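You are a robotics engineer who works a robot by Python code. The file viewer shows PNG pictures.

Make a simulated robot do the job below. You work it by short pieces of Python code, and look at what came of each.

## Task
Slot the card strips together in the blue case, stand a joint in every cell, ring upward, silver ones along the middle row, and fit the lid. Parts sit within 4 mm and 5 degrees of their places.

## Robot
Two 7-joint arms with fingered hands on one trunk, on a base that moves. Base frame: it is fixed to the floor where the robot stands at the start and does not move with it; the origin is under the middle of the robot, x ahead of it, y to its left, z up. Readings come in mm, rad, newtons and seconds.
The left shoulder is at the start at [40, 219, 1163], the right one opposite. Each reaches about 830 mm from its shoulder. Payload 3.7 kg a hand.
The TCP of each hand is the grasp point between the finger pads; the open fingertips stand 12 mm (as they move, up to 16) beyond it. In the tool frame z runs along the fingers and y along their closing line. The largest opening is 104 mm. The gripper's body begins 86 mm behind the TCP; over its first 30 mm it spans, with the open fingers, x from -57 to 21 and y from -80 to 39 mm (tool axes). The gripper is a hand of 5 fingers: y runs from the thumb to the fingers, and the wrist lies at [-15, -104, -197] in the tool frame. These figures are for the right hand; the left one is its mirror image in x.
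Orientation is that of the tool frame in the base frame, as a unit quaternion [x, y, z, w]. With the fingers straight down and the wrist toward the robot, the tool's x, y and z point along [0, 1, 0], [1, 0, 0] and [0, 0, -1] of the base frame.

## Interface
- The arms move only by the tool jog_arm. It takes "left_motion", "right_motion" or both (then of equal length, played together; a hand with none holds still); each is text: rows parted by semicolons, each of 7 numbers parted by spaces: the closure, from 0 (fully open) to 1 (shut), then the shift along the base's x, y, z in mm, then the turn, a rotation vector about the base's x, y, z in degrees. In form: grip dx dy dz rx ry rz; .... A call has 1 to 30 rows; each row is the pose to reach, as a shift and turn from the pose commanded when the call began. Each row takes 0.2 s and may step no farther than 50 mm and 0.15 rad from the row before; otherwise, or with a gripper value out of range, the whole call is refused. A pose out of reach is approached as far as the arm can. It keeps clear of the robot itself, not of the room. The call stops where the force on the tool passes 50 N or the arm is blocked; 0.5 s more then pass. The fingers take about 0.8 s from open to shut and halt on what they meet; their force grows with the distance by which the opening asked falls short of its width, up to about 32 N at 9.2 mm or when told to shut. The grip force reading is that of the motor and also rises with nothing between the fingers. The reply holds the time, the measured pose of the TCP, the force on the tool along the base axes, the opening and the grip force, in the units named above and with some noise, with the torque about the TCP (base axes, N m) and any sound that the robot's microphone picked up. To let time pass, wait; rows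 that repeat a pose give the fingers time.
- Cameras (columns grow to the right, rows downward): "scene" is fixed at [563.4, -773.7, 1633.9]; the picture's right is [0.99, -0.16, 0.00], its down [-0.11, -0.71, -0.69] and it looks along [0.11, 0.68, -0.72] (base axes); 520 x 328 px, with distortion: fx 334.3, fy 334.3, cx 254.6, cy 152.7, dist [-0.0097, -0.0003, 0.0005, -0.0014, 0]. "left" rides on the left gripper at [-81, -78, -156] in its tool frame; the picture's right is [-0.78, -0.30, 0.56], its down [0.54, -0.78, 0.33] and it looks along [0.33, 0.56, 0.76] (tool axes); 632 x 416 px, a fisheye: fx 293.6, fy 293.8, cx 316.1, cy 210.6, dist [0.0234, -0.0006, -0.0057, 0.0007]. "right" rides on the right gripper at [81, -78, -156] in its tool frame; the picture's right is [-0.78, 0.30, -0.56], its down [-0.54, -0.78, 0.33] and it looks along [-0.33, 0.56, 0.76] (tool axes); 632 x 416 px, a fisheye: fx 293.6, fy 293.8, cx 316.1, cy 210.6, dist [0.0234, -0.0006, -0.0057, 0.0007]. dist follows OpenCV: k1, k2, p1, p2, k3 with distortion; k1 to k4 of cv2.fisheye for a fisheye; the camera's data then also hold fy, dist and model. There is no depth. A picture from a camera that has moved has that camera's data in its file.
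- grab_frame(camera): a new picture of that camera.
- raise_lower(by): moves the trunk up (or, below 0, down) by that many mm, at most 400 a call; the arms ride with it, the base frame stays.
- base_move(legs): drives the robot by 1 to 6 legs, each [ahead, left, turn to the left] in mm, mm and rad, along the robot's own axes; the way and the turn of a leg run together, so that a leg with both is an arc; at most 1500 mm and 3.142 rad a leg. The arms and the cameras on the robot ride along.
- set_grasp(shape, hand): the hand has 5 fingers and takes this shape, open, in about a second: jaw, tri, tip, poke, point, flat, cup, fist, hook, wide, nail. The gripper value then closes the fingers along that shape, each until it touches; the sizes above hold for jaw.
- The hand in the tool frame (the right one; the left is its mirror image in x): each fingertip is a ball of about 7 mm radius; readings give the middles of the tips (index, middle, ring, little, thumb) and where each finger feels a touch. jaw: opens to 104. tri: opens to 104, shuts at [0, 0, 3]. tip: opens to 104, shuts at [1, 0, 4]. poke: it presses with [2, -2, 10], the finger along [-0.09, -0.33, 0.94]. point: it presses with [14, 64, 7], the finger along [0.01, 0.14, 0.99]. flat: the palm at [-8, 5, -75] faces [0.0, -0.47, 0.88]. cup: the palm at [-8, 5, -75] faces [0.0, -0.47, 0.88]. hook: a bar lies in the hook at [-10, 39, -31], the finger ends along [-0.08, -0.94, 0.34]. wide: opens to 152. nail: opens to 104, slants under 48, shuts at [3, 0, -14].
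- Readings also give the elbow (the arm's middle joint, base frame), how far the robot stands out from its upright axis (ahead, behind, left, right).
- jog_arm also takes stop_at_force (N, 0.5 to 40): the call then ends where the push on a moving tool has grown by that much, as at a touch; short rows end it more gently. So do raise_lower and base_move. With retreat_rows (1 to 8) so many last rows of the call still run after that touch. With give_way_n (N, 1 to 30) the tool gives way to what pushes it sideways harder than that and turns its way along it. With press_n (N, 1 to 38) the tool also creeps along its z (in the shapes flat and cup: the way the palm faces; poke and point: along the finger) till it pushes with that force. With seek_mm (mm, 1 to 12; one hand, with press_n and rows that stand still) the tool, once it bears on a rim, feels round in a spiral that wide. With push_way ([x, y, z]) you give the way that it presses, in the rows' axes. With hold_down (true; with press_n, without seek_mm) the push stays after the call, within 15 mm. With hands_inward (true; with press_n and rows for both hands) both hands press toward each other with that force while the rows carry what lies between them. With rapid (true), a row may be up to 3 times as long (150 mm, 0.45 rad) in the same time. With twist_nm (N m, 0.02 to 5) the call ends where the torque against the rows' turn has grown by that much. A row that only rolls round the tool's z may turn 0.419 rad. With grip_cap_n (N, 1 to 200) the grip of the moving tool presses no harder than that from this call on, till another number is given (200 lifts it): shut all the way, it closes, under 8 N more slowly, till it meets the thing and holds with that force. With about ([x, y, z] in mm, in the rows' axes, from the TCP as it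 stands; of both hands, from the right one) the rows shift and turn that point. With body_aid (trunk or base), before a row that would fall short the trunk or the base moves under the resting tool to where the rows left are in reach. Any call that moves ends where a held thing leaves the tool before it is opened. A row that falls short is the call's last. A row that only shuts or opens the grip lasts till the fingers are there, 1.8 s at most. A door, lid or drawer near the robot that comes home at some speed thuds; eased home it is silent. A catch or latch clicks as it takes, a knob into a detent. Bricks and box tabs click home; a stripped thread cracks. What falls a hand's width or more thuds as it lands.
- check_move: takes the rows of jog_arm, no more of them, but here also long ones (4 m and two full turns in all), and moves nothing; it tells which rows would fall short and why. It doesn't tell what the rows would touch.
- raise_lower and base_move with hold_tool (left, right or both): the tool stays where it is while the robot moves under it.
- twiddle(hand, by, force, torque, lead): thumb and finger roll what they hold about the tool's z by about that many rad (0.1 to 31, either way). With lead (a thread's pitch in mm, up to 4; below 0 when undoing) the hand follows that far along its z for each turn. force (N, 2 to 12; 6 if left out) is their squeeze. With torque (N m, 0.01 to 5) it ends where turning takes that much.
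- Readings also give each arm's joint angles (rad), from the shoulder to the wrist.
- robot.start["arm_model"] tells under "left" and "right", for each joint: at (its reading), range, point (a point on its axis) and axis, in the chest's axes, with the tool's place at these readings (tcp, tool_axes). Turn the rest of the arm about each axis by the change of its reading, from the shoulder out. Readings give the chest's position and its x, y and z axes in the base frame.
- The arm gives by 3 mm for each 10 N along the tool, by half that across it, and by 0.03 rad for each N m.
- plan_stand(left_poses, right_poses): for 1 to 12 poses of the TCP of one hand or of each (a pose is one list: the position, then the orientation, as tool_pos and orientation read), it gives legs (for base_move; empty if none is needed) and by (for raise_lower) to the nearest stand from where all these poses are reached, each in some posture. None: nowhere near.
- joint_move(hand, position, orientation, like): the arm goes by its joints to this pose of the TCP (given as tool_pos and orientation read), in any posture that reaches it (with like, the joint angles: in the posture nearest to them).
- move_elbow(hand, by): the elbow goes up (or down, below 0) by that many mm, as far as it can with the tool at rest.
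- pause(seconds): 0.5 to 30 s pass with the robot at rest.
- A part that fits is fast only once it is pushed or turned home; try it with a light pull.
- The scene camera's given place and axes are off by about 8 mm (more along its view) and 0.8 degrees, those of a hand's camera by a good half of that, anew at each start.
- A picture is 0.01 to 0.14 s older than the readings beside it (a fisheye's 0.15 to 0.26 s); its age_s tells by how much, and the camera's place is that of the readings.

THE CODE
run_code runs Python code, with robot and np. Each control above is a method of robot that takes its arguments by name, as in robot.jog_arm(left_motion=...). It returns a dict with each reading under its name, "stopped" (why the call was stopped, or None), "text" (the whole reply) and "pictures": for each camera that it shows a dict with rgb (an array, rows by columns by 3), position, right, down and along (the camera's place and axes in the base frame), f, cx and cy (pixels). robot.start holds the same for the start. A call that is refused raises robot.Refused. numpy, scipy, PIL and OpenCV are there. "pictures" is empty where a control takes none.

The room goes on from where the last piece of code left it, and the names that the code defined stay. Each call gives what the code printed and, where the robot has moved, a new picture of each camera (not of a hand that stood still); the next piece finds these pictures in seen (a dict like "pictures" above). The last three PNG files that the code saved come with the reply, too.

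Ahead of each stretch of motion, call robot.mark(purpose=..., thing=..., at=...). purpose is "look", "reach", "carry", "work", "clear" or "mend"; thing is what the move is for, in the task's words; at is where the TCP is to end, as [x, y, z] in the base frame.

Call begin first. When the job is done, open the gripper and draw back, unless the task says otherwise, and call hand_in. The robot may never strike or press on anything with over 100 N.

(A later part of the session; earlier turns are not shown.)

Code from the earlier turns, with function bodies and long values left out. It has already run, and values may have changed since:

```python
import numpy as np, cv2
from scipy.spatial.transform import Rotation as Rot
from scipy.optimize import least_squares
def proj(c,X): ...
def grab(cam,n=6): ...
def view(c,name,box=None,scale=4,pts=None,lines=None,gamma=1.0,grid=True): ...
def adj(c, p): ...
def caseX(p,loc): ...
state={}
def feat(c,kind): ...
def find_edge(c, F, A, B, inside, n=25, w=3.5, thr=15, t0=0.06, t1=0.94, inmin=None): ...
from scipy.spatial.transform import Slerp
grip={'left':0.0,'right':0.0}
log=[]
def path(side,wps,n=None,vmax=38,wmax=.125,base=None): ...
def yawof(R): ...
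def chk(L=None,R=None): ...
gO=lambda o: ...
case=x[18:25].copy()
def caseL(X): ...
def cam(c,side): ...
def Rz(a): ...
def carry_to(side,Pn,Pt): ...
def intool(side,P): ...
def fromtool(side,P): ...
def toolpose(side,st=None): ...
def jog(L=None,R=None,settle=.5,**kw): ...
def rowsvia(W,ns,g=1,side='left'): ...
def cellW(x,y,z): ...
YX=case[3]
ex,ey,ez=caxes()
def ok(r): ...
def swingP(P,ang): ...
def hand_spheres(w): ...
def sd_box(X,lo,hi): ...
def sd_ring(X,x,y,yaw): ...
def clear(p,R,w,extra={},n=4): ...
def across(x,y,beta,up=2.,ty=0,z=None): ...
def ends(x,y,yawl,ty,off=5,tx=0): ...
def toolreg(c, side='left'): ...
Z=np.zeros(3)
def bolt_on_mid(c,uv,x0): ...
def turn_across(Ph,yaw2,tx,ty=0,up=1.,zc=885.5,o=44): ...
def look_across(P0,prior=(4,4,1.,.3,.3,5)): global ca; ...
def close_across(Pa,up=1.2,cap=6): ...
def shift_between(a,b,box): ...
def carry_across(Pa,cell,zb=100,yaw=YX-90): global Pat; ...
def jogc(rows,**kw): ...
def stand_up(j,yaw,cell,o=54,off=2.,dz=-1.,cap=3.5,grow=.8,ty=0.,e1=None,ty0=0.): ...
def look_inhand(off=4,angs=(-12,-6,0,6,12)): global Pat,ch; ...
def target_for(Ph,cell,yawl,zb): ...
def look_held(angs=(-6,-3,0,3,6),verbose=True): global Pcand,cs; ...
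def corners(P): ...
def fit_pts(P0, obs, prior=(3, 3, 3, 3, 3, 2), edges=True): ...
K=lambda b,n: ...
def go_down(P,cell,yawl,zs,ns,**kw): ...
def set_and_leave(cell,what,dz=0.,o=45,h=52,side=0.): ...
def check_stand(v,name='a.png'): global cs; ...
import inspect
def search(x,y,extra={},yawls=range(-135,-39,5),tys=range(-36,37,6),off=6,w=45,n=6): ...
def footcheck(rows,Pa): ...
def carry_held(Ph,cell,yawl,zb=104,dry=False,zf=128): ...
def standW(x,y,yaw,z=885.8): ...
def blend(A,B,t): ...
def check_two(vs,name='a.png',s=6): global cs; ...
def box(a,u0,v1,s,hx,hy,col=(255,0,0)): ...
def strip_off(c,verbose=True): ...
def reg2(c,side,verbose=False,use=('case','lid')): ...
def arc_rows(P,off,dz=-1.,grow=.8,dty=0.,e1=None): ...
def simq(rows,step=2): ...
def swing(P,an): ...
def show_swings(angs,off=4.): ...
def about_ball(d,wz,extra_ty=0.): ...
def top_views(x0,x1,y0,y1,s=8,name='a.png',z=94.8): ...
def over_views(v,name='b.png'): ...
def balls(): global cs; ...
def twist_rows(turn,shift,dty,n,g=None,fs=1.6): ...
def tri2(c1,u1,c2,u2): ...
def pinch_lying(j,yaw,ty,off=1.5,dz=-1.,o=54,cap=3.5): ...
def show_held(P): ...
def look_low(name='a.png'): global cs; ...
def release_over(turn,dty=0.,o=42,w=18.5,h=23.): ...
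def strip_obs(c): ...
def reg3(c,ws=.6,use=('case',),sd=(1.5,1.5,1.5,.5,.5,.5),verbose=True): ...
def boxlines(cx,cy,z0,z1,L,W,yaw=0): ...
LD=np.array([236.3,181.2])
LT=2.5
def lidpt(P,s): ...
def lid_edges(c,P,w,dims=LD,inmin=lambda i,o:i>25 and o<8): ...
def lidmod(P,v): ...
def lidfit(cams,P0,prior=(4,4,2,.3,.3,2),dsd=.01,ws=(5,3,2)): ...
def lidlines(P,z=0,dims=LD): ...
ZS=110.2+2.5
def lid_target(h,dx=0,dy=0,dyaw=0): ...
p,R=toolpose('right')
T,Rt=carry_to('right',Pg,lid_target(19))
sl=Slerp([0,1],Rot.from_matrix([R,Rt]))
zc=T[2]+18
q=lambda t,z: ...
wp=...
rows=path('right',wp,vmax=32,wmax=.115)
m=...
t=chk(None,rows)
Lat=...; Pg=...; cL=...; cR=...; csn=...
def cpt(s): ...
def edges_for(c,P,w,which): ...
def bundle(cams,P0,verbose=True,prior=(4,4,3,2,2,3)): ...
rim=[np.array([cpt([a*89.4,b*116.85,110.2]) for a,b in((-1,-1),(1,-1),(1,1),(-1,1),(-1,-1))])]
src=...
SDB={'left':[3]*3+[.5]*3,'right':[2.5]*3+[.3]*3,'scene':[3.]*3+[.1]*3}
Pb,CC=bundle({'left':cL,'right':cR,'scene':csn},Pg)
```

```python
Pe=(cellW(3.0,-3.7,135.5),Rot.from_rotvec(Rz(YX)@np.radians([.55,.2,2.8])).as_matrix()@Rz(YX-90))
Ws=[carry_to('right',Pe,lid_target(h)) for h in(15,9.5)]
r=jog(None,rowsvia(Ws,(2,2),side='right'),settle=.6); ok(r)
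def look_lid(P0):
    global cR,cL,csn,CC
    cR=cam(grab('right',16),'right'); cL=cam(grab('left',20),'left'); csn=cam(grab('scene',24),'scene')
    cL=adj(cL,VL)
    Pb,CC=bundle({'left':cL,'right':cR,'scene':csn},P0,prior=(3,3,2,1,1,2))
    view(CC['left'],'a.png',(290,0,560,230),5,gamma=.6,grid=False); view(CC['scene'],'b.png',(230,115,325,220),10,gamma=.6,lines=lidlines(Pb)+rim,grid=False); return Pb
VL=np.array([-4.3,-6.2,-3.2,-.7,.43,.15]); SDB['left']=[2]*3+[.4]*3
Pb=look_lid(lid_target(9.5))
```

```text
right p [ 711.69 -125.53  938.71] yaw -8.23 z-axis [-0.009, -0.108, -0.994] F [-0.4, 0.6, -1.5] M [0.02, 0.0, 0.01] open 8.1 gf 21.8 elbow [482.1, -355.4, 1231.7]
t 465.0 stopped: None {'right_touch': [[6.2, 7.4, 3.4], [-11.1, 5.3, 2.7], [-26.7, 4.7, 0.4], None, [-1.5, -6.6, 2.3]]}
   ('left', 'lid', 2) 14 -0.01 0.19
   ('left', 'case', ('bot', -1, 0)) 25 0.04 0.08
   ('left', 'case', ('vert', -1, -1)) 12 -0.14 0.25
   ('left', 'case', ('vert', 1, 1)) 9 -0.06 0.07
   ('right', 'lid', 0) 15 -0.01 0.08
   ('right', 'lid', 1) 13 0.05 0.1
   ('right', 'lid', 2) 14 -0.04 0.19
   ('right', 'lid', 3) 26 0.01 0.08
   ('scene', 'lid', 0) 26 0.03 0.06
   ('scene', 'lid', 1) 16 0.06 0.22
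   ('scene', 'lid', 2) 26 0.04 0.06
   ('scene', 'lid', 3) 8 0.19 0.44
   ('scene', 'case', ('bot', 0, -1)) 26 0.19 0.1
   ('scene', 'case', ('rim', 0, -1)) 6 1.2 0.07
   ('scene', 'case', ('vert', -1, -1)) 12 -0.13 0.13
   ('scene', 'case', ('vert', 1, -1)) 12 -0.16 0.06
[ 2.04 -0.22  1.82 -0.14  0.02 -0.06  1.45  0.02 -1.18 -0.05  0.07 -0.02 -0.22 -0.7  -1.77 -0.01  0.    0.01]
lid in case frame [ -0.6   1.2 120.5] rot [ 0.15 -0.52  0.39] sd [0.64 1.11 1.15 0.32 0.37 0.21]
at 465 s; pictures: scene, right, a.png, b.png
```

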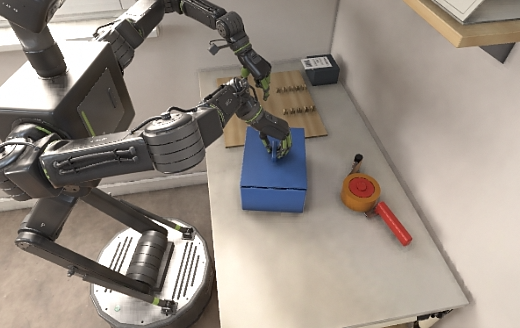

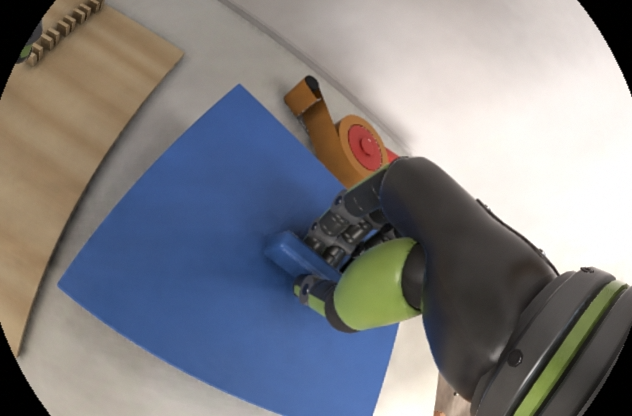

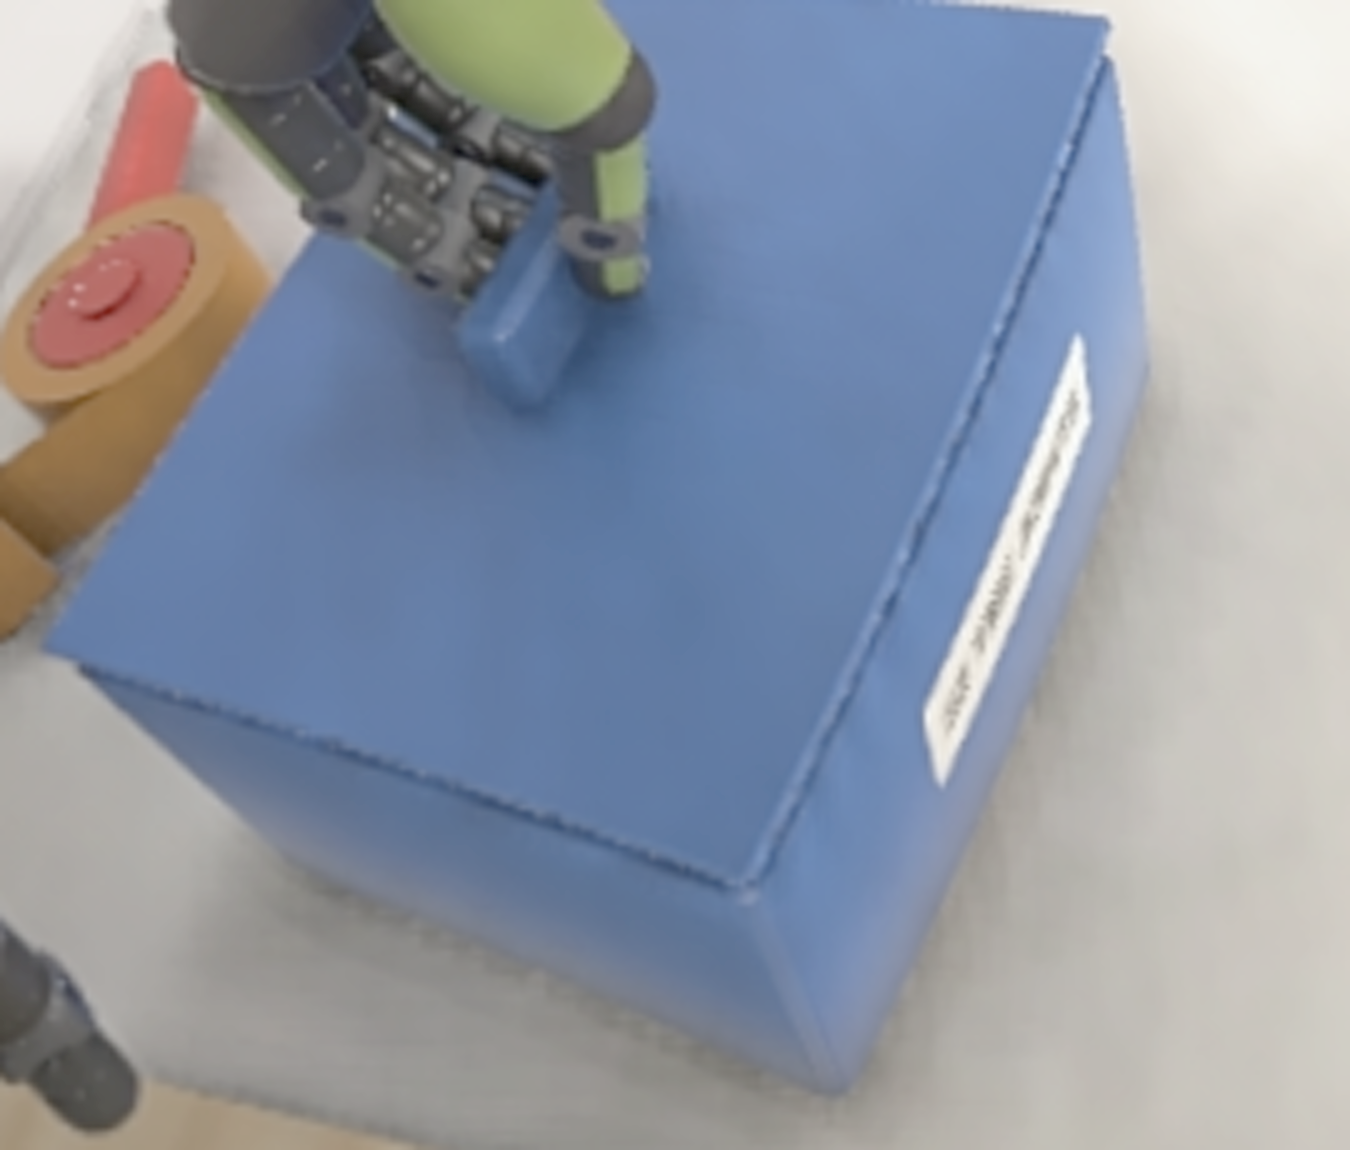

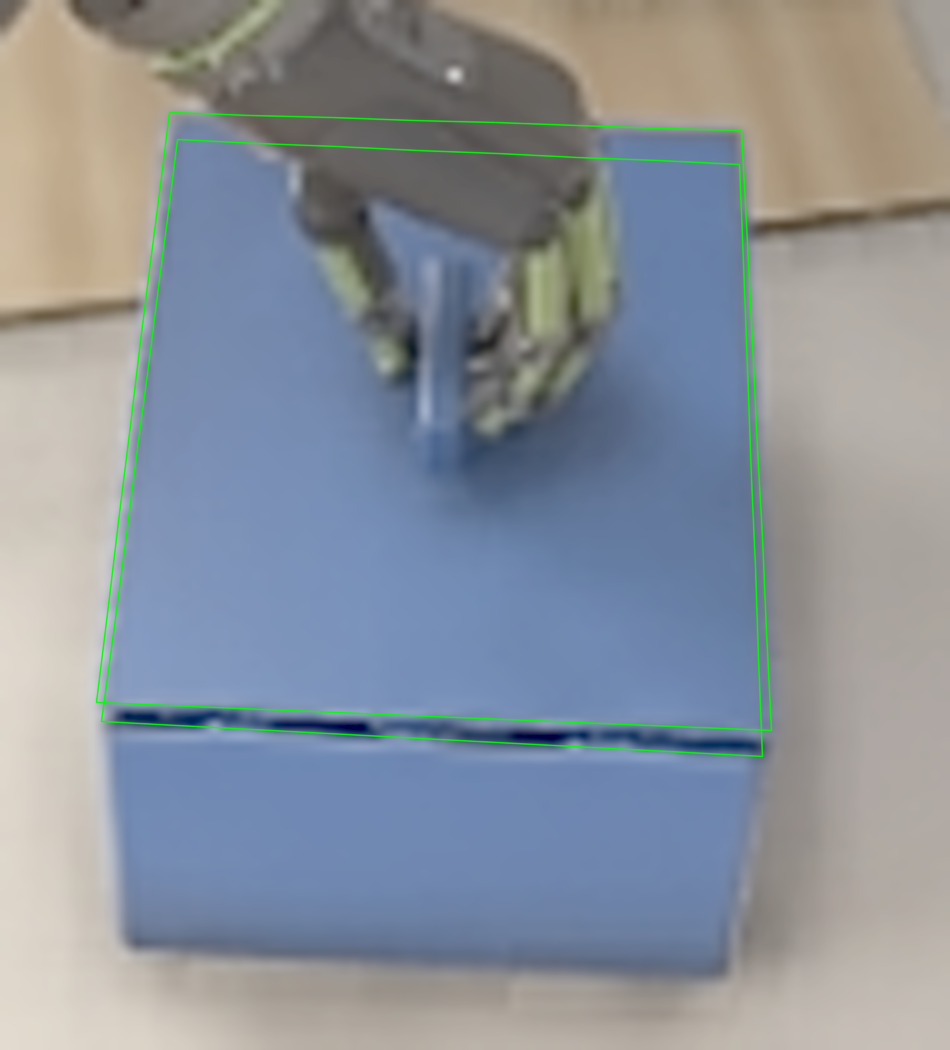

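```python
d=ex*.4+ey*(-1.3); w=Rz(YX)@np.array([-.1,.3,-.4])
z0=toolpose('right')[0][2]
r=jog(None,[(1.0,d+[0,0,-1.],w)]+[(1.0,d+[0,0,-z_],w) for z_ in(3,5,7,8.5,10,11.5)],stop_at_force=5,settle=.4); print(z0-toolpose('right')[0][2])
Pb=look_lid(lid_target(1))
```

```text
right p [ 711.55 -126.8   930.9 ] yaw -8.74 z-axis [-0.012, -0.11, -0.994] F [-0.1, -0.1, -0.4] M [-0.04, -0.04, -0.03] open 8.0 gf 22.0 elbow [481.7, -361.1, 1215.2]
t 467.1 stopped: stopped in row 7 (right hand): the force on the tool changed by as much as was asked; the commanded pose now lies on the row's line, as far along as the tool got {'right_touch': [[5.8, 7.1, 2.7], [-10.3, 5.5, 4.0], [-27.7, 5.7, -0.7], None, [-0.7, -6.9, 2.7]]}
7.805631424271951
   ('left', 'lid', 1) 4 -0.1 0.13
   ('left', 'lid', 2) 16 0.02 0.28
   ('left', 'case', ('bot', -1, 0)) 25 0.02 0.05
   ('left', 'case', ('vert', -1, -1)) 12 -0.06 0.21
   ('left', 'case', ('vert', 1, 1)) 9 -0.06 0.04
   ('right', 'lid', 0) 15 -0.01 0.06
   ('right', 'lid', 1) 13 0.04 0.08
   ('right', 'lid', 2) 14 -0.05 0.26
   ('right', 'lid', 3) 26 0.01 0.08
   ('scene', 'lid', 0) 26 0.07 0.04
   ('scene', 'lid', 2) 26 0.07 0.04
   ('scene', 'lid', 3) 8 0.11 0.46
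   ('scene', 'case', ('bot', 0, -1)) 26 0.04 0.1
   ('scene', 'case', ('vert', -1, -1)) 12 -0.13 0.11
   ('scene', 'case', ('vert', 1, -1)) 12 -0.12 0.07
[ 2.06  0.1   2.13 -0.07 -0.05 -0.02  2.6   0.55 -0.43 -0.01  0.03  0.01 -0.25  0.1  -0.83 -0.   -0.    0.02]
lid in case frame [ -0.2  -1.4 112.9] rot [-0.04 -0.24  0.17] sd [0.59 1.26 1.03 0.35 0.32 0.21]
at 467 s; pictures: scene, right, a.png, b.png
```

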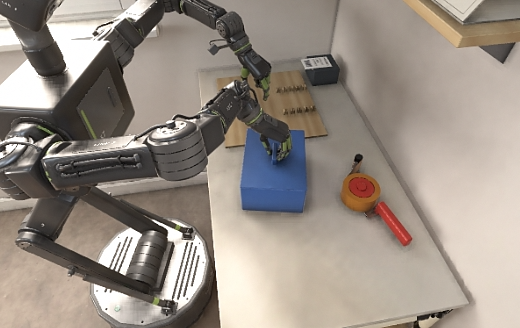

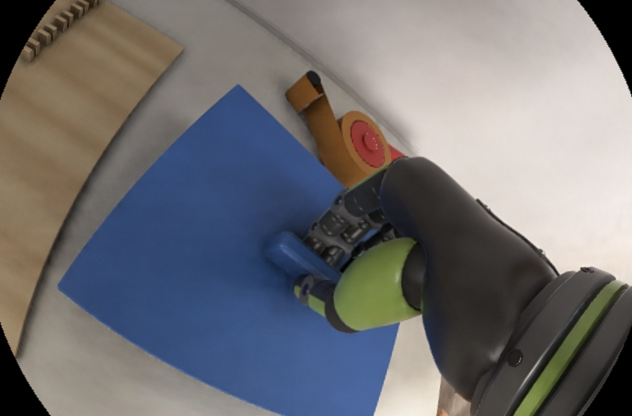

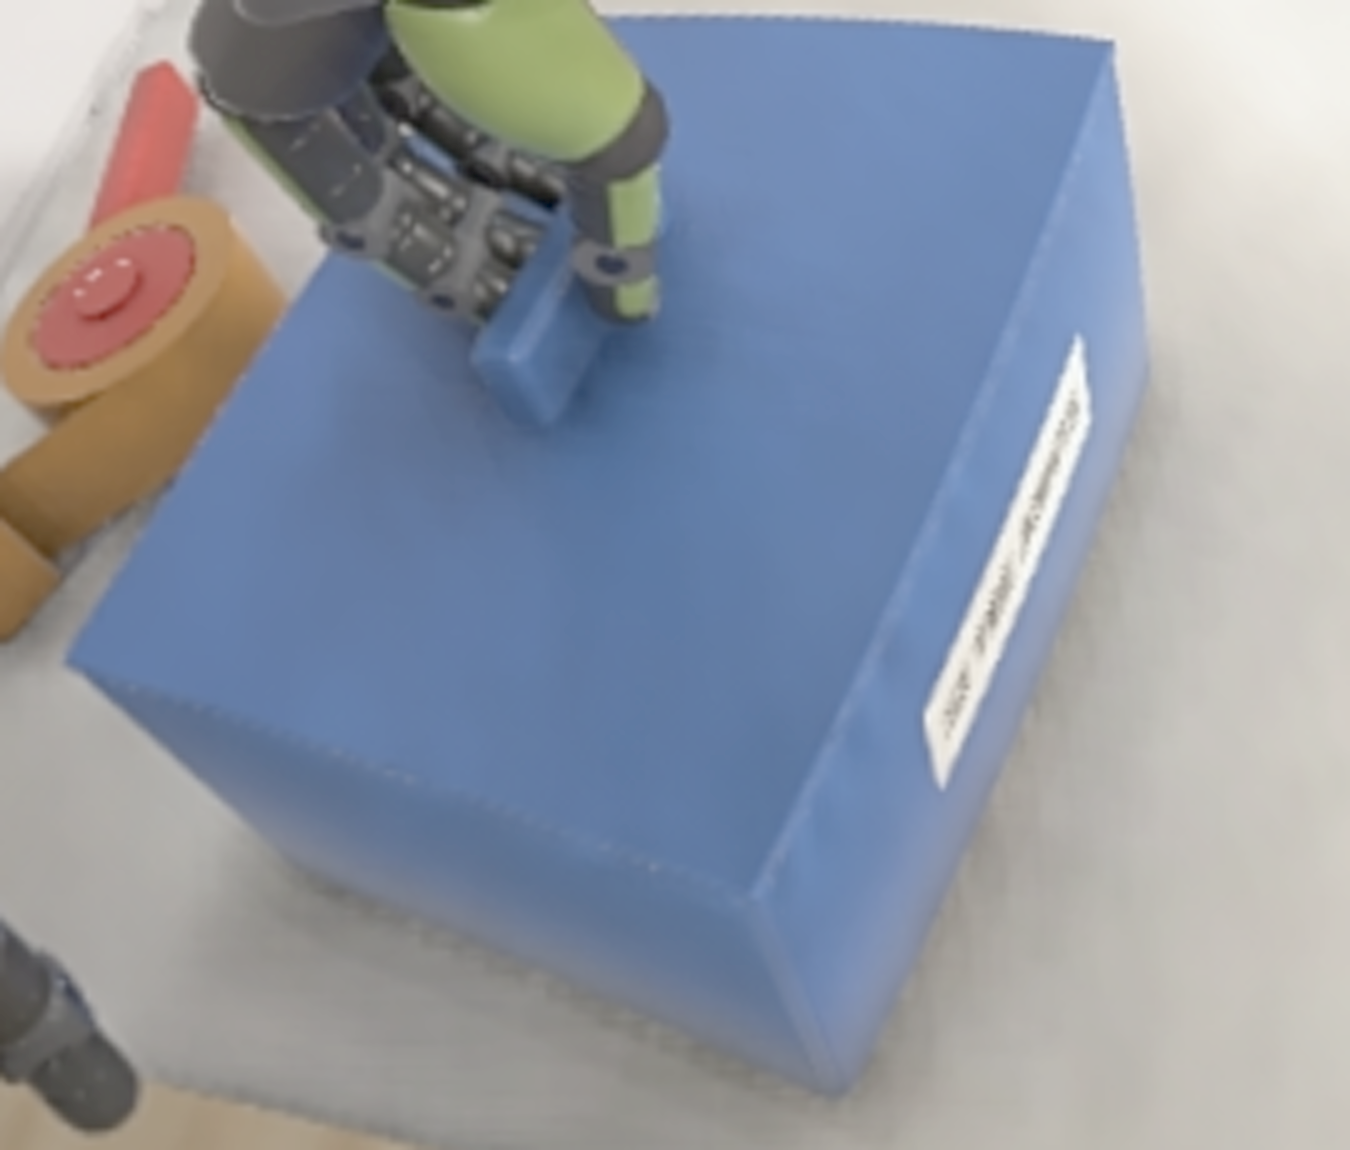

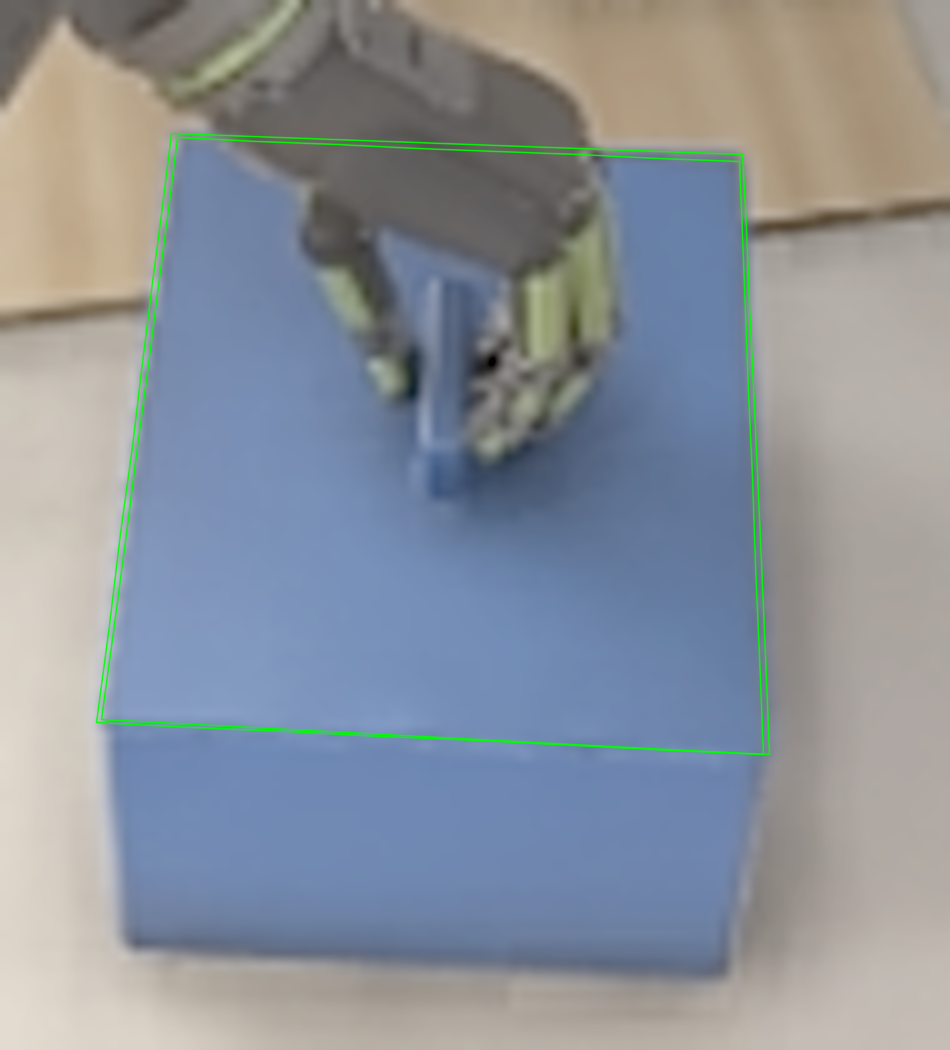

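```python
print(toolpose('right'))
print({k:v for k,v in state.items() if k not in ('pictures','text')} if isinstance(state,dict) else type(state))
```

```text
(array([ 711.55, -126.8 ,  930.9 ]), array([[ 0.15,  0.99, -0.01],
       [ 0.98, -0.15, -0.11],
       [-0.11,  0.01, -0.99]]))
{'stopped': "stopped in row 7 (right hand): the force on the tool changed by as much as was asked; the commanded pose now lies on the row's line, as far along as the tool got", 'time': 467.1, 'left_tool_pos': [690.3, 97.9, 977.0], 'left_orientation': [0.923, 0.385, -0.003, 0.001], 'left_wrist_force': [-0.7, -0.3, 0.3], 'left_moment': [-0.01, 0.01, -0.02], 'left_opening': 58.6, 'left_grasp_force': 0.0, 'left_shape': 'tip', 'left_fingertips': [[-1.1, 37.1, 3.2], [8.0, -3.0, -46.8], [24.5, -6.7, -55.6], [36.1, -7.6, -61.5], [-1.3, -37.0, 3.1]], 'left_joint angles': [2.114, 1.374, -2.122, 2.072, 1.543, -0.867, 0.185], 'left_elbow': [433.2, 401.5, 1192.3], 'right_tool_pos': [711.2, -127.6, 930.9], 'right_orientation': [0.758, 0.649, -0.04, 0.038], 'right_wrist_force': [-0.1, -0.1, -0.4], 'right_moment': [-0.04, -0.04, -0.03], 'right_opening': 8.0, 'right_grasp_force': 22.0, 'right_shape': 'jaw', 'right_fingertips': [[4.7, 10.8, 4.5], [-9.7, 11.7, 3.8], [-28.1, 9.8, -0.4], [-42.6, 8.2, -11.9], [-1.2, -11.9, 2.9]], 'right_joint angles': [1.761, -0.014, -1.902, 1.494, 1.103, -1.271, 1.518], 'right_elbow': [481.7, -361.1, 1215.2], 'trunk travel left (down, up)': [-399.0, 73.0], 'robot x, y, heading': [188.9, -86.4, -0.253], 'stands out': [568.0, 344.0, 600.0, 275.0], 'chest position': [193.3, -77.6, 1161.6], 'chest axes': [[0.9675, -0.2527, -0.0022], [0.2527, 0.9675, -0.0022], [0.0026, 0.0016, 1.0]], 'arm_model': {'left': {'at': [1.37706, 0.96133, -0.71925, 1.83905, 1.16763, -1.78093, 0.63617],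 'range': [[-1.15192, 2.96706], [-0.40143, 2.56563], [-2.56563, 2.56563], [0.03491, 2.51327], [-2.86234, 2.86234], [-2.00713, 2.00713], [-3.00197, 3.00197]], 'point': [[37.8, 149.6, 0.8], [37.8, 218.1, 0.9], [91.2, 296.2, -9.5], [229.5, 470.7, -20.8], [290.8, 430.0, 40.5], [390.5, 314.3, 168.2], [423.7, 314.2, 124.4]], 'axis': [[0.0, -1.0, -0.0009], [0.1906, -0.0009, 0.9817], [-0.5619, -0.8201, 0.1084], [0.48, -0.43, -0.7646], [-0.5007, 0.5815, -0.6413], [-0.4742, -0.804, -0.3588], [-0.6038, 0.0004, 0.7971]], 'slides': [False, False, False, False, False, False, False], 'tcp': [495.4, 299.2, -28.8], 'tool_axes': [[0.0008, 1.0, 0.0], [1.0, -0.0008, 0.0025], [0.0025, 0.0, -1.0]]}, 'right': {'at': [2.36161, 0.58102, -2.00189, 2.19248, 1.46224, -1.21562, 1.605], 'range': [[-1.15192, 2.96706], [-0.40143, 2.56563], [-2.56563, 2.56563], [0.03491, 2.51327], [-2.86234, 2.86234], [-2.00713, 2.00713], [-3.00197, 3.00197]], 'point': [[37.8, -151.6, 0.5], [37.8, -220.2, 0.5], [93.6, -272.4, 57.1], [236.9, -379.2, 190.4], [271.2, -291.5, 173.1], [308.0, -104.9, 114.2], [341.2, -104.9, 70.4]], 'axis': [[0.0, -1.0, -0.0009], [0.7122, 0.0006, -0.702], [0.5868, -0.5494, 0.5949], [-0.4861, 0.3486, 0.8014], [0.1847, 0.9373, -0.2956], [0.7965, 0.0334, 0.6037], [0.604, 0.0007, -0.797]], 'slides': [False, False, False, False, False, False, False], 'tcp': [413.0, -89.7, -82.7], 'tool_axes': [[0.0001, 1.0, 0.0009], [1.0, -0.0002, 0.0028], [0.0028, 0.0009, -1.0]]}}, "left joints allow a turn about the tool's z of": [3.142, -2.618], "right joints allow a turn about the tool's z of": [1.047, -2.094], 'left_touch': [[4.8, 16.3, 10.5], None, None, None, [-5.9, -12.6, 8.4]], 'stopped in row 5 (left hand)': 'the held thing left the tool; the commanded pose is now the measured one', 'stopped in row 10 (left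 hand)': "the force on the tool changed by as much as was asked; the commanded pose now lies on the row's line, as far along as the tool got", 'stopped in row 8 (left hand)': "the force on the tool changed by as much as was asked; the commanded pose now lies on the row's line, as far along as the tool got", 'stopped in row 14 (left hand)': "the force on the tool changed by as much as was asked; the commanded pose now lies on the row's line, as far along as the tool got", 'stopped in row 12 (left hand)': "the force on the tool changed by as much as was asked; the commanded pose now lies on the row's line, as far along as the tool got", 'left_mean force': [-0.2, -0.04, 2.35], 'right_mean force': [-0.04, 0.25, -0.03], 'heard': 'thud', 'stopped in row 15 (left hand)': 'the held thing left the tool; the commanded pose is now the measured one', 'left hand out of reach, approached as far as the arm can': 'row 10 (row 10: joint 5, 7 at its end (1 is at the shoulder); short by 15.0 mm and 0.14 rad)', 'stopped in row 7 (left hand)': 'the held thing left the tool; the commanded pose is now the measured one', 'stopped in row 3 (left hand)': 'the held thing left the tool; the commanded pose is now the measured one', 'right_touch': [[5.8, 7.1, 2.7], [-10.3, 5.5, 4.0], [-27.7, 5.7, -0.7], None, [-0.7, -6.9, 2.7]], 'stopped in row 7 (right hand)': "the force on the tool changed by as much as was asked; the commanded pose now lies on the row's line, as far along as the tool got"}
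at 467 s; pictures: none, as the robot has not moved
```

```python
p0,R0=toolpose('right')
robot.mark(purpose='work',thing='lid',at=[float(p0[0]),float(p0[1]),float(p0[2]-2)])
r=jog(None,[(1.0,Z,Z)]*6,press_n=15,push_way=[0,0,-1])
print(r['text'][:1500])
print(toolpose('right')[0]-p0)
Pb=look_lid(lid_target(0))
```

```text
right p [ 711.99 -128.52  931.15] yaw -8.84 z-axis [-0.005, -0.109, -0.994] F [-2.0, 0.0, 12.4] M [-0.03, 0.07, -0.02] open 8.4 gf 21.9 elbow [482.3, -355.8, 1211.0]
t 468.6 stopped: None {'left_mean force': [-0.08, -0.13, -0.09], 'right_mean force': [-1.08, -0.26, 10.42], 'right_touch': [[5.5, 7.6, 2.7], [-10.0, 5.9, 3.5], [-26.9, 5.1, -1.5], None, [-1.0, -8.2, 3.0]]}
time: 468.6
left_tool_pos: [690.1, 97.6, 977.1]
left_orientation: [0.923, 0.385, -0.003, 0.001]
left_wrist_force: [-0.3, 0.0, -0.5]
left_mean force: [-0.08, -0.13, -0.09]
left_moment: [0.0, 0.0, 0.04]
left_opening: 58.6
left_grasp_force: 0.3
left_shape: tip
left_fingertips: [[-1.1, 37.1, 3.2], [8.0, -3.0, -46.8], [24.5, -6.7, -55.6], [36.1, -7.6, -61.5], [-1.3, -37.0, 3.1]]
left_joint angles: [2.11, 1.372, -2.124, 2.066, 1.545, -0.866, 0.182]
left_elbow: [430.6, 402.4, 1192.5]
right_tool_pos: [711.2, -126.8, 930.5]
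right_orientation: [0.759, 0.649, -0.038, 0.04]
right_wrist_force: [-2.0, 0.0, 12.4]
right_mean force: [-1.08, -0.26, 10.42]
right_moment: [-0.03, 0.07, -0.02]
right_opening: 8.4
right_grasp_force: 21.9
right_shape: jaw
right_fingertips: [[5.3, 11.0, 2.9], [-10.9, 9.9, 3.1], [-27.6, 10.3, -1.2], [-42.6, 8.2, -11.9], [-1.2, -11.9, 2.9]]
right_touch: [[5.5, 7.6, 2.7], [-10.0, 5.9, 3.5], [-26.9, 5.1, -1.5], -, [-1.0, -8.2, 3.0]]
right_joint angles: [1.754, -0.016, -1.902, 1.487, 1.093, -1.269, 1.52]
right_elbow: [482.3, -355.8, 1211.0]
right joints allow a turn about the tool's z of: [1.047, -2.094]
trunk travel left (down, up): [-399.0, 73.0]
robot x, y, heading: [188.9, -86.4, -0.253]
stands out: [568.0, 345.0, 599.0, 276.0]
chest position: [190.9, -77.8, 1161.3]
chest axes: [[0.9675, -0.2528, -0.0004], [0.2528, 0.9675, -0.0018], [0.0009, 0.0017, 1.0]]
[ 0.45 -1.73  0.25]
   ('left', 'lid', 1) 4 -0.1 0.09
   ('left', 'lid', 2) 16 0.03 0.27
   ('left', 'case', ('bot', -1, 0)) 25 0.01 0.06
   ('left', 'case', ('vert', -1, -1)) 12 -0.04 0.18
   ('left', 'case', ('vert', 1, 1)) 9 -0.06 0.06
   ('right', 'lid', 0) 15 -0.02 0.06
   ('right', 'lid', 1) 13 0.05 0.09
   ('right', 'lid', 2) 14 -0.06 0.3
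   ('right', 'lid', 3) 26 0.01 0.09
   ('scene', 'lid', 0) 26 0.08 0.05
   ('scene', 'lid', 2) 26 0.08 0.04
   ('scene', 'lid', 3) 7 -0.02 0.17
   ('scene', 'case', ('bot', 0, -1)) 26 0.02 0.09
   ('scene', 'case', ('vert', -1, -1)) 12 -0.12 0.13
   ('scene', 'case', ('vert', 1, -1)) 12 -0.11 0.05
[ 1.67 -0.34  1.39  0.08 -0.04  0.01  0.64  0.22 -0.37 -0.01 -0.05  0.   -0.28  0.16 -0.64 -0.   -0.    0.02]
lid in case frame [ -0.2  -1.4 112.7] rot [ 0.05 -0.17  0.2 ] sd [0.58 1.19 0.94 0.35 0.32 0.21]
at 469 s; pictures: scene, a.png, b.png
```

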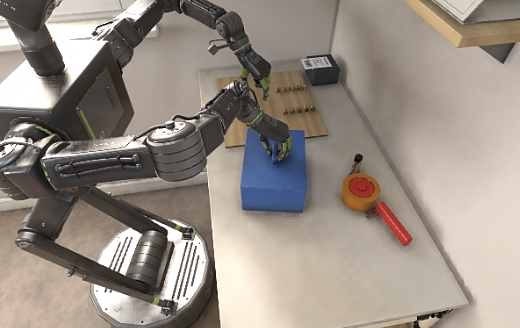

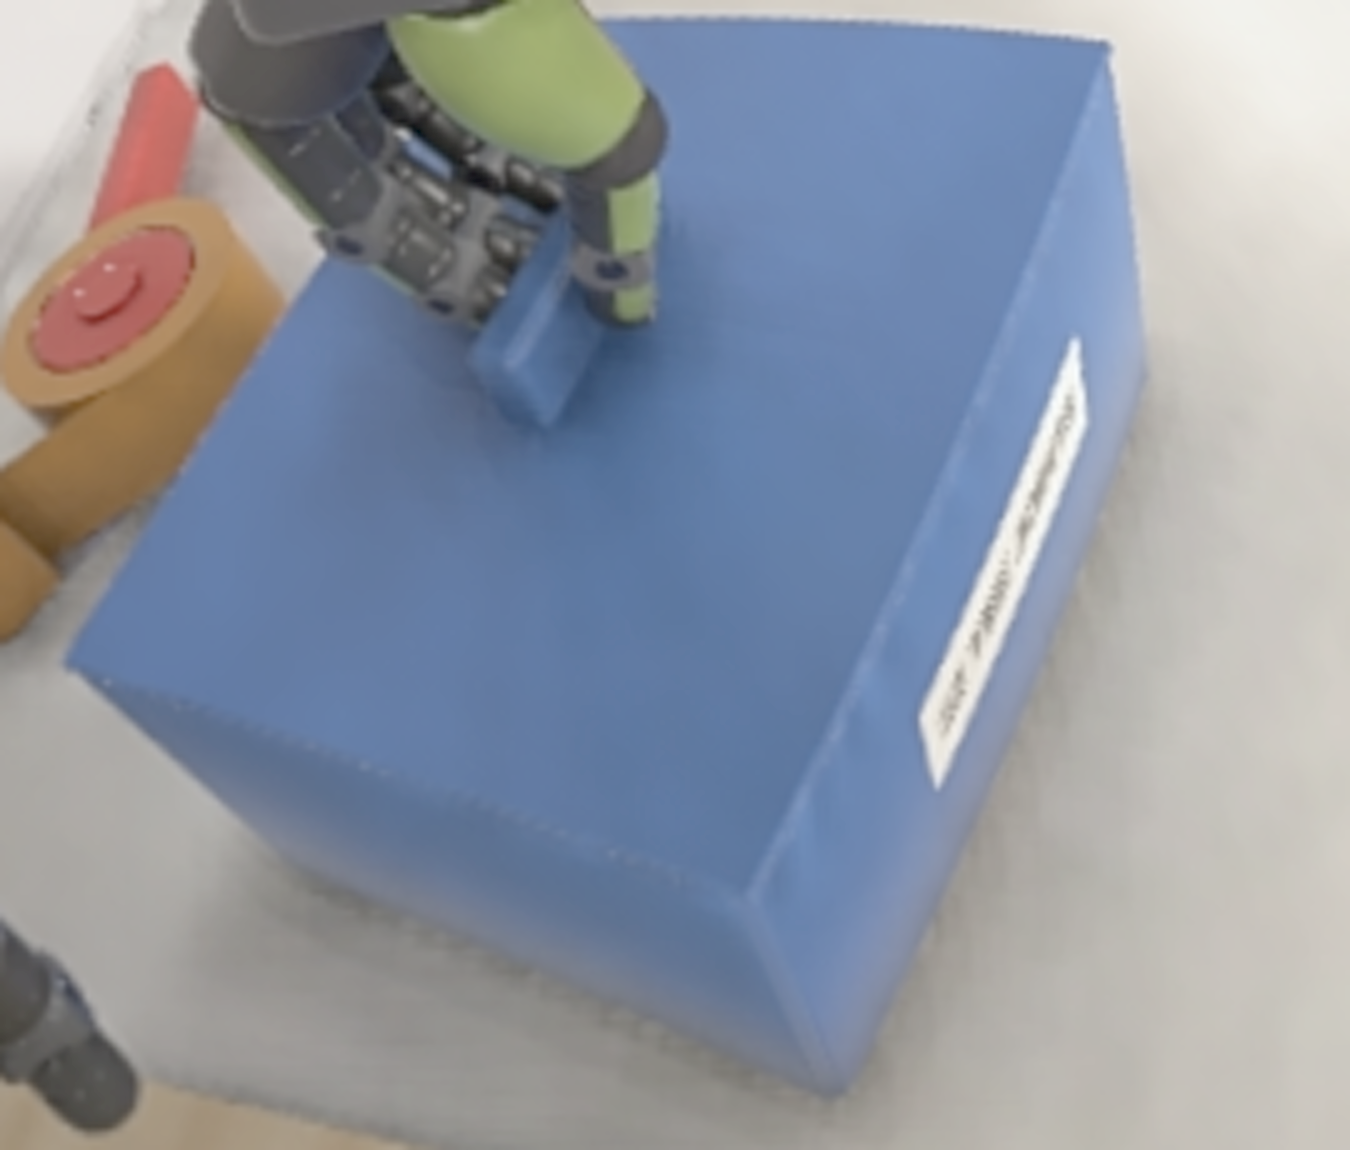

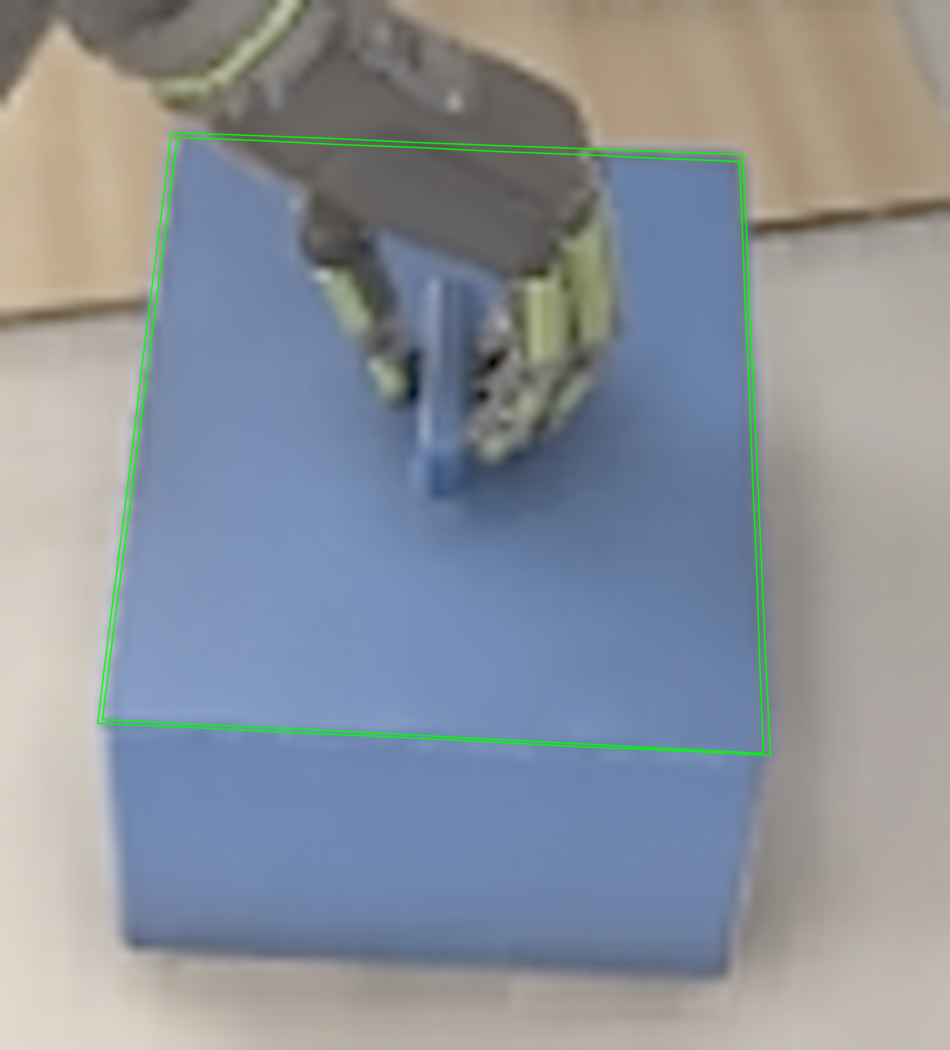

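```python
r=jog(None,[(1.0,Z,Z)]*6,press_n=22,push_way=[0,0,-1])
print({k:r.get(k) for k in ['heard','right_tool_pos','right_wrist_force','right_mean force','right_fingertips','stopped']})
Pb=look_lid(lid_target(0))
```

```text
right p [ 711.91 -128.17  929.7 ] yaw -8.86 z-axis [-0.003, -0.113, -0.994] F [-3.6, -3.6, 20.0] M [-0.07, 0.04, 0.01] open 9.6 gf 22.0 elbow [481.6, -359.8, 1214.2]
t 470.0 stopped: None {'left_mean force': [0.12, 0.15, 0.11], 'right_mean force': [-2.2, -2.06, 18.63], 'right_touch': [[6.3, 6.6, 3.2], [-9.9, 4.9, 3.0], [-27.2, 5.1, -0.4], None, [-0.6, -6.6, 1.9]]}
{'heard': None, 'right_tool_pos': [711.5, -128.1, 930.4], 'right_wrist_force': [-3.6, -3.6, 20.0], 'right_mean force': [-2.2, -2.06, 18.63], 'right_fingertips': [[5.6, 11.2, 3.4], [-9.9, 10.8, 3.2], [-27.6, 10.3, -1.2], [-42.6, 8.2, -11.9], [-0.5, -12.0, 1.5]], 'stopped': None}
   ('left', 'lid', 1) 4 -0.09 0.09
   ('left', 'lid', 2) 16 0.02 0.28
   ('left', 'case', ('bot', -1, 0)) 25 0.01 0.06
   ('left', 'case', ('vert', -1, -1)) 12 -0.03 0.23
   ('left', 'case', ('vert', 1, 1)) 9 -0.04 0.05
   ('right', 'lid', 0) 15 -0.01 0.06
   ('right', 'lid', 1) 13 0.03 0.06
   ('right', 'lid', 2) 14 -0.04 0.28
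   ('right', 'lid', 3) 26 0.01 0.07
   ('scene', 'lid', 0) 26 0.07 0.04
   ('scene', 'lid', 2) 26 0.08 0.05
   ('scene', 'lid', 3) 7 0.02 0.29
   ('scene', 'case', ('bot', 0, -1)) 26 0.02 0.08
   ('scene', 'case', ('vert', -1, -1)) 12 -0.11 0.12
   ('scene', 'case', ('vert', 1, -1)) 12 -0.13 0.06
[ 1.93  0.73  1.39 -0.12 -0.01  0.01  1.42  0.31 -0.67  0.   -0.03  0.06 -0.26  0.17 -0.59 -0.    0.    0.02]
lid in case frame [ -0.1  -1.2 112.7] rot [-0.07 -0.16  0.17] sd [0.58 1.22 0.96 0.35 0.32 0.21]
at 470 s; pictures: scene, a.png, b.png
```

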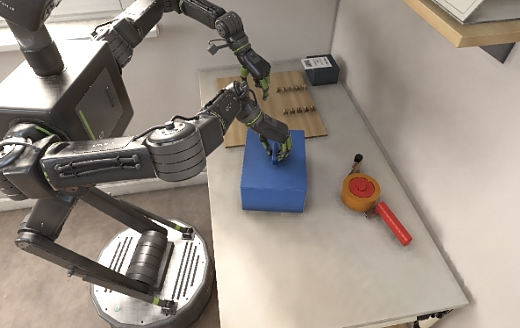

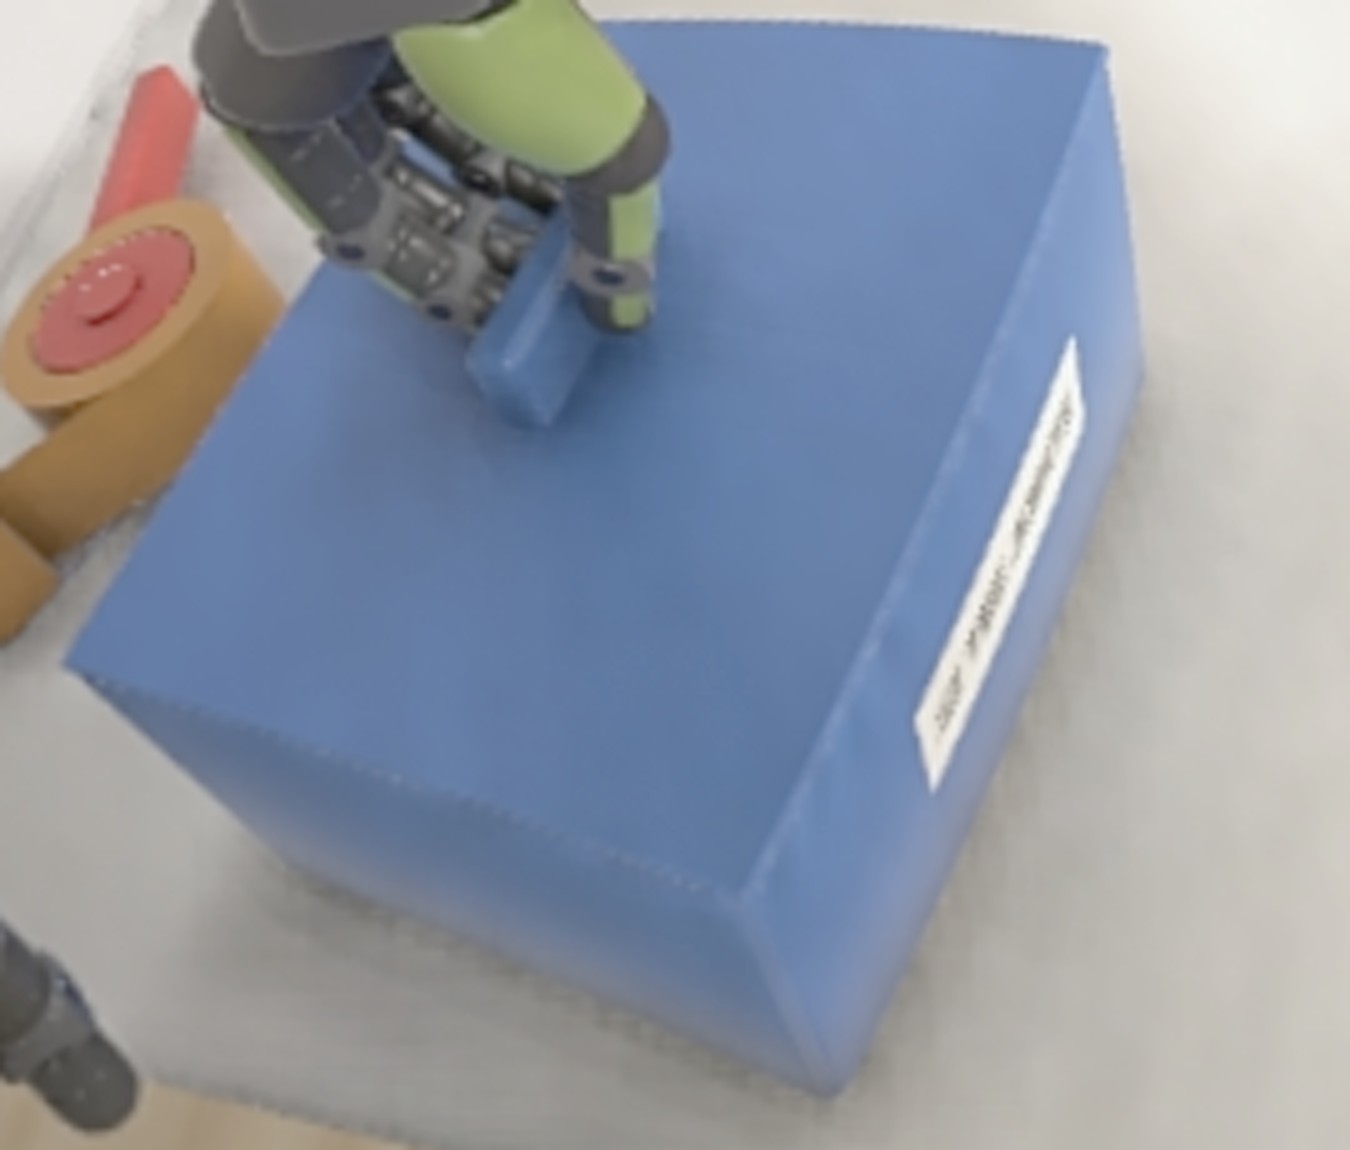

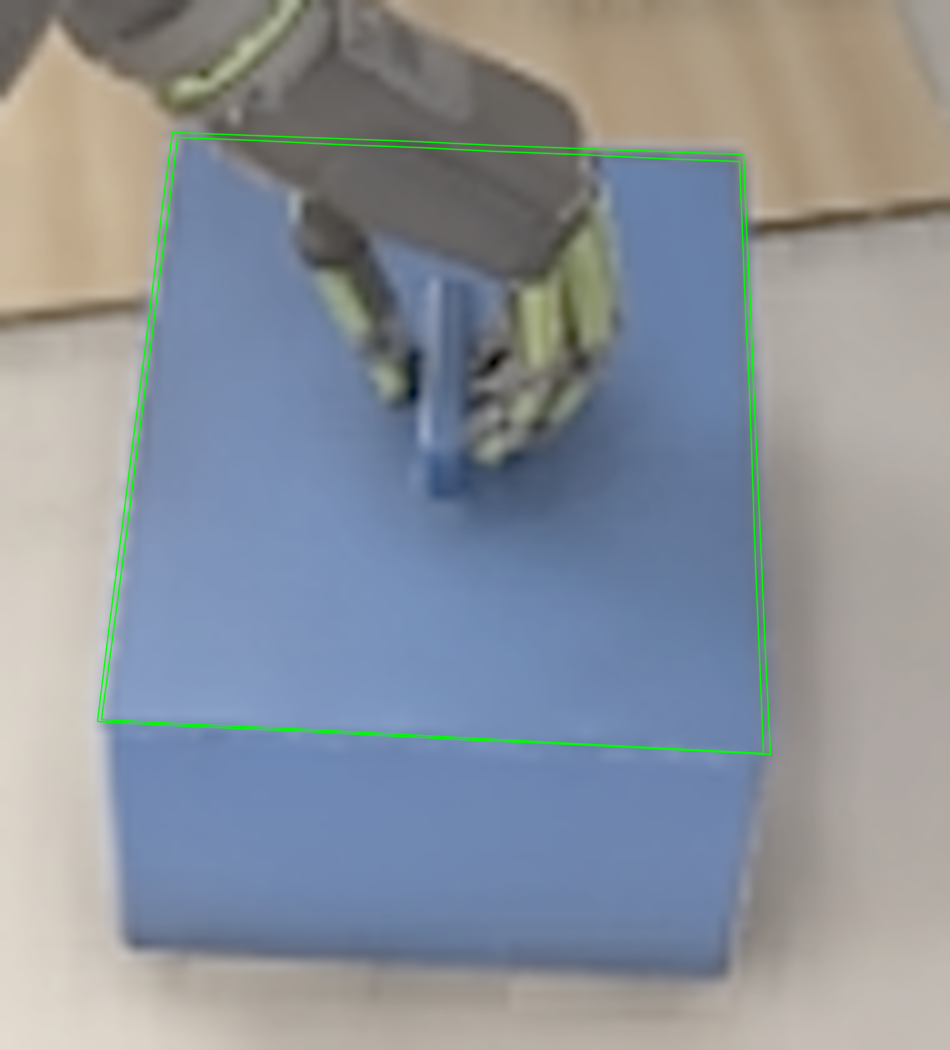

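```python
g=robot.grab_frame(camera='right')
print({k:v for k,v in g.items() if k not in('pictures',)})
for l in log[-3:]: print(l['time'], l['right_tool_pos'], l['right_wrist_force'], l['TP']['right'][0])
print(toolpose('right')[0],toolpose('left')[0])
```

```text
{'stopped': None, 'text': 'taken', 'taken': ''}
467.1 [711.2, -127.6, 930.9] [-0.1, -0.1, -0.4] [ 711.55 -126.8   930.9 ]
468.6 [711.2, -126.8, 930.5] [-2.0, 0.0, 12.4] [ 711.99 -128.52  931.15]
470.0 [711.5, -128.1, 930.4] [-3.6, -3.6, 20.0] [ 711.91 -128.17  929.7 ]
[ 711.91 -128.17  929.7 ] [690.5   96.56 978.64]
at 470 s; pictures: none, as the robot has not moved
```

```python
pR,_=toolpose('right'); pL,_=toolpose('left')
gl=grip['left']
A=lambda *v: np.array(v,float)
Rr=[(gO(45),A(0,0,0),Z),(gO(50),A(0,0,10),Z),(gO(65),A(0,0,35),Z),(gO(85),A(-8,-4,62),Z),(0,A(-30,-16,86),Z),(0,A(-60,-32,102),Z),(0,A(-85,-45,110),Z),(0,A(-95,-50,112),Z)]
Lr=[(gl,A(0,0,0),Z),(gl,A(0,0,0),Z),(gl*.8,A(-5,3,10),Z),(gl*.5,A(-18,9,25),Z),(gl*.2,A(-40,18,42),Z),(0,A(-62,27,55),Z),(0,A(-78,33,62),Z),(0,A(-85,35,64),Z)]
t=chk(Lr,Rr)
robot.mark(purpose='clear',thing='lid',at=[float(v) for v in pR+Rr[-1][1]])
r=jog(None,[(1.0,Z,Z)]*4,press_n=2,push_way=[0,0,-1],settle=0.0)
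print(r['right_wrist_force'],r['right_tool_pos'])
if 'short' not in t.lower() or 'no row' in t.lower() or 'all rows' in t.lower():
    if r['right_wrist_force'][2]<9:
        r=jog(Lr,Rr,stop_at_force=None) if False else jog(Lr,Rr)
        print(r.get('heard'))
```

```text
every row is in reach
left fingertips at the last pose, as now bent (base frame): [[632.0, 106.0, 1038.0], [610.0, 140.0, 1089.0], [619.0, 155.0, 1097.0], [626.0, 163.0, 1103.0], [580.0, 158.0, 1039.0]]
right fingertips at the last pose, as now bent (base frame): [[628.0, -174.0, 1027.0], [625.0, -190.0, 1029.0], [622.0, -207.0, 1035.0], [618.0, -220.0, 1047.0], [604.0, -176.0, 1028.0]]
right p [ 712.4  -125.53  931.59] yaw -8.73 z-axis [-0.011, -0.11, -0.994] F [0.7, -1.1, 1.9] M [-0.04, 0.01, 0.03] open 9.2 gf 21.9 elbow [482.9, -361.0, 1214.5]
t 471.0 stopped: None {'left_mean force': [0.05, -0.26, -0.17], 'right_mean force': [-1.48, -1.64, 6.71], 'right_touch': [[5.8, 6.4, 4.7], [-10.5, 6.1, 3.6], [-27.3, 5.4, -1.4], None, [0.5, -6.9, 1.7]]}
[0.7, -1.1, 1.9] [711.3, -127.7, 931.1]
left p [ 605.91  132.4  1039.57] yaw -44.76 z-axis [-0.003, -0.002, -1.0] F [-0.5, -1.0, 0.0] M [0.02, 0.05, 0.0] open 98.7 gf 0.1 elbow [360.0, 429.9, 1148.8]
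right p [ 617.61 -179.12 1043.61] yaw -8.74 z-axis [-0.008, -0.11, -0.994] F [-0.7, -0.2, 0.2] M [-0.07, 0.01, -0.02] open 95.8 gf 0.1 elbow [433.4, -437.9, 1288.8]
t 474.1 stopped: None {}
None
at 475 s; pictures: scene, right, left
```

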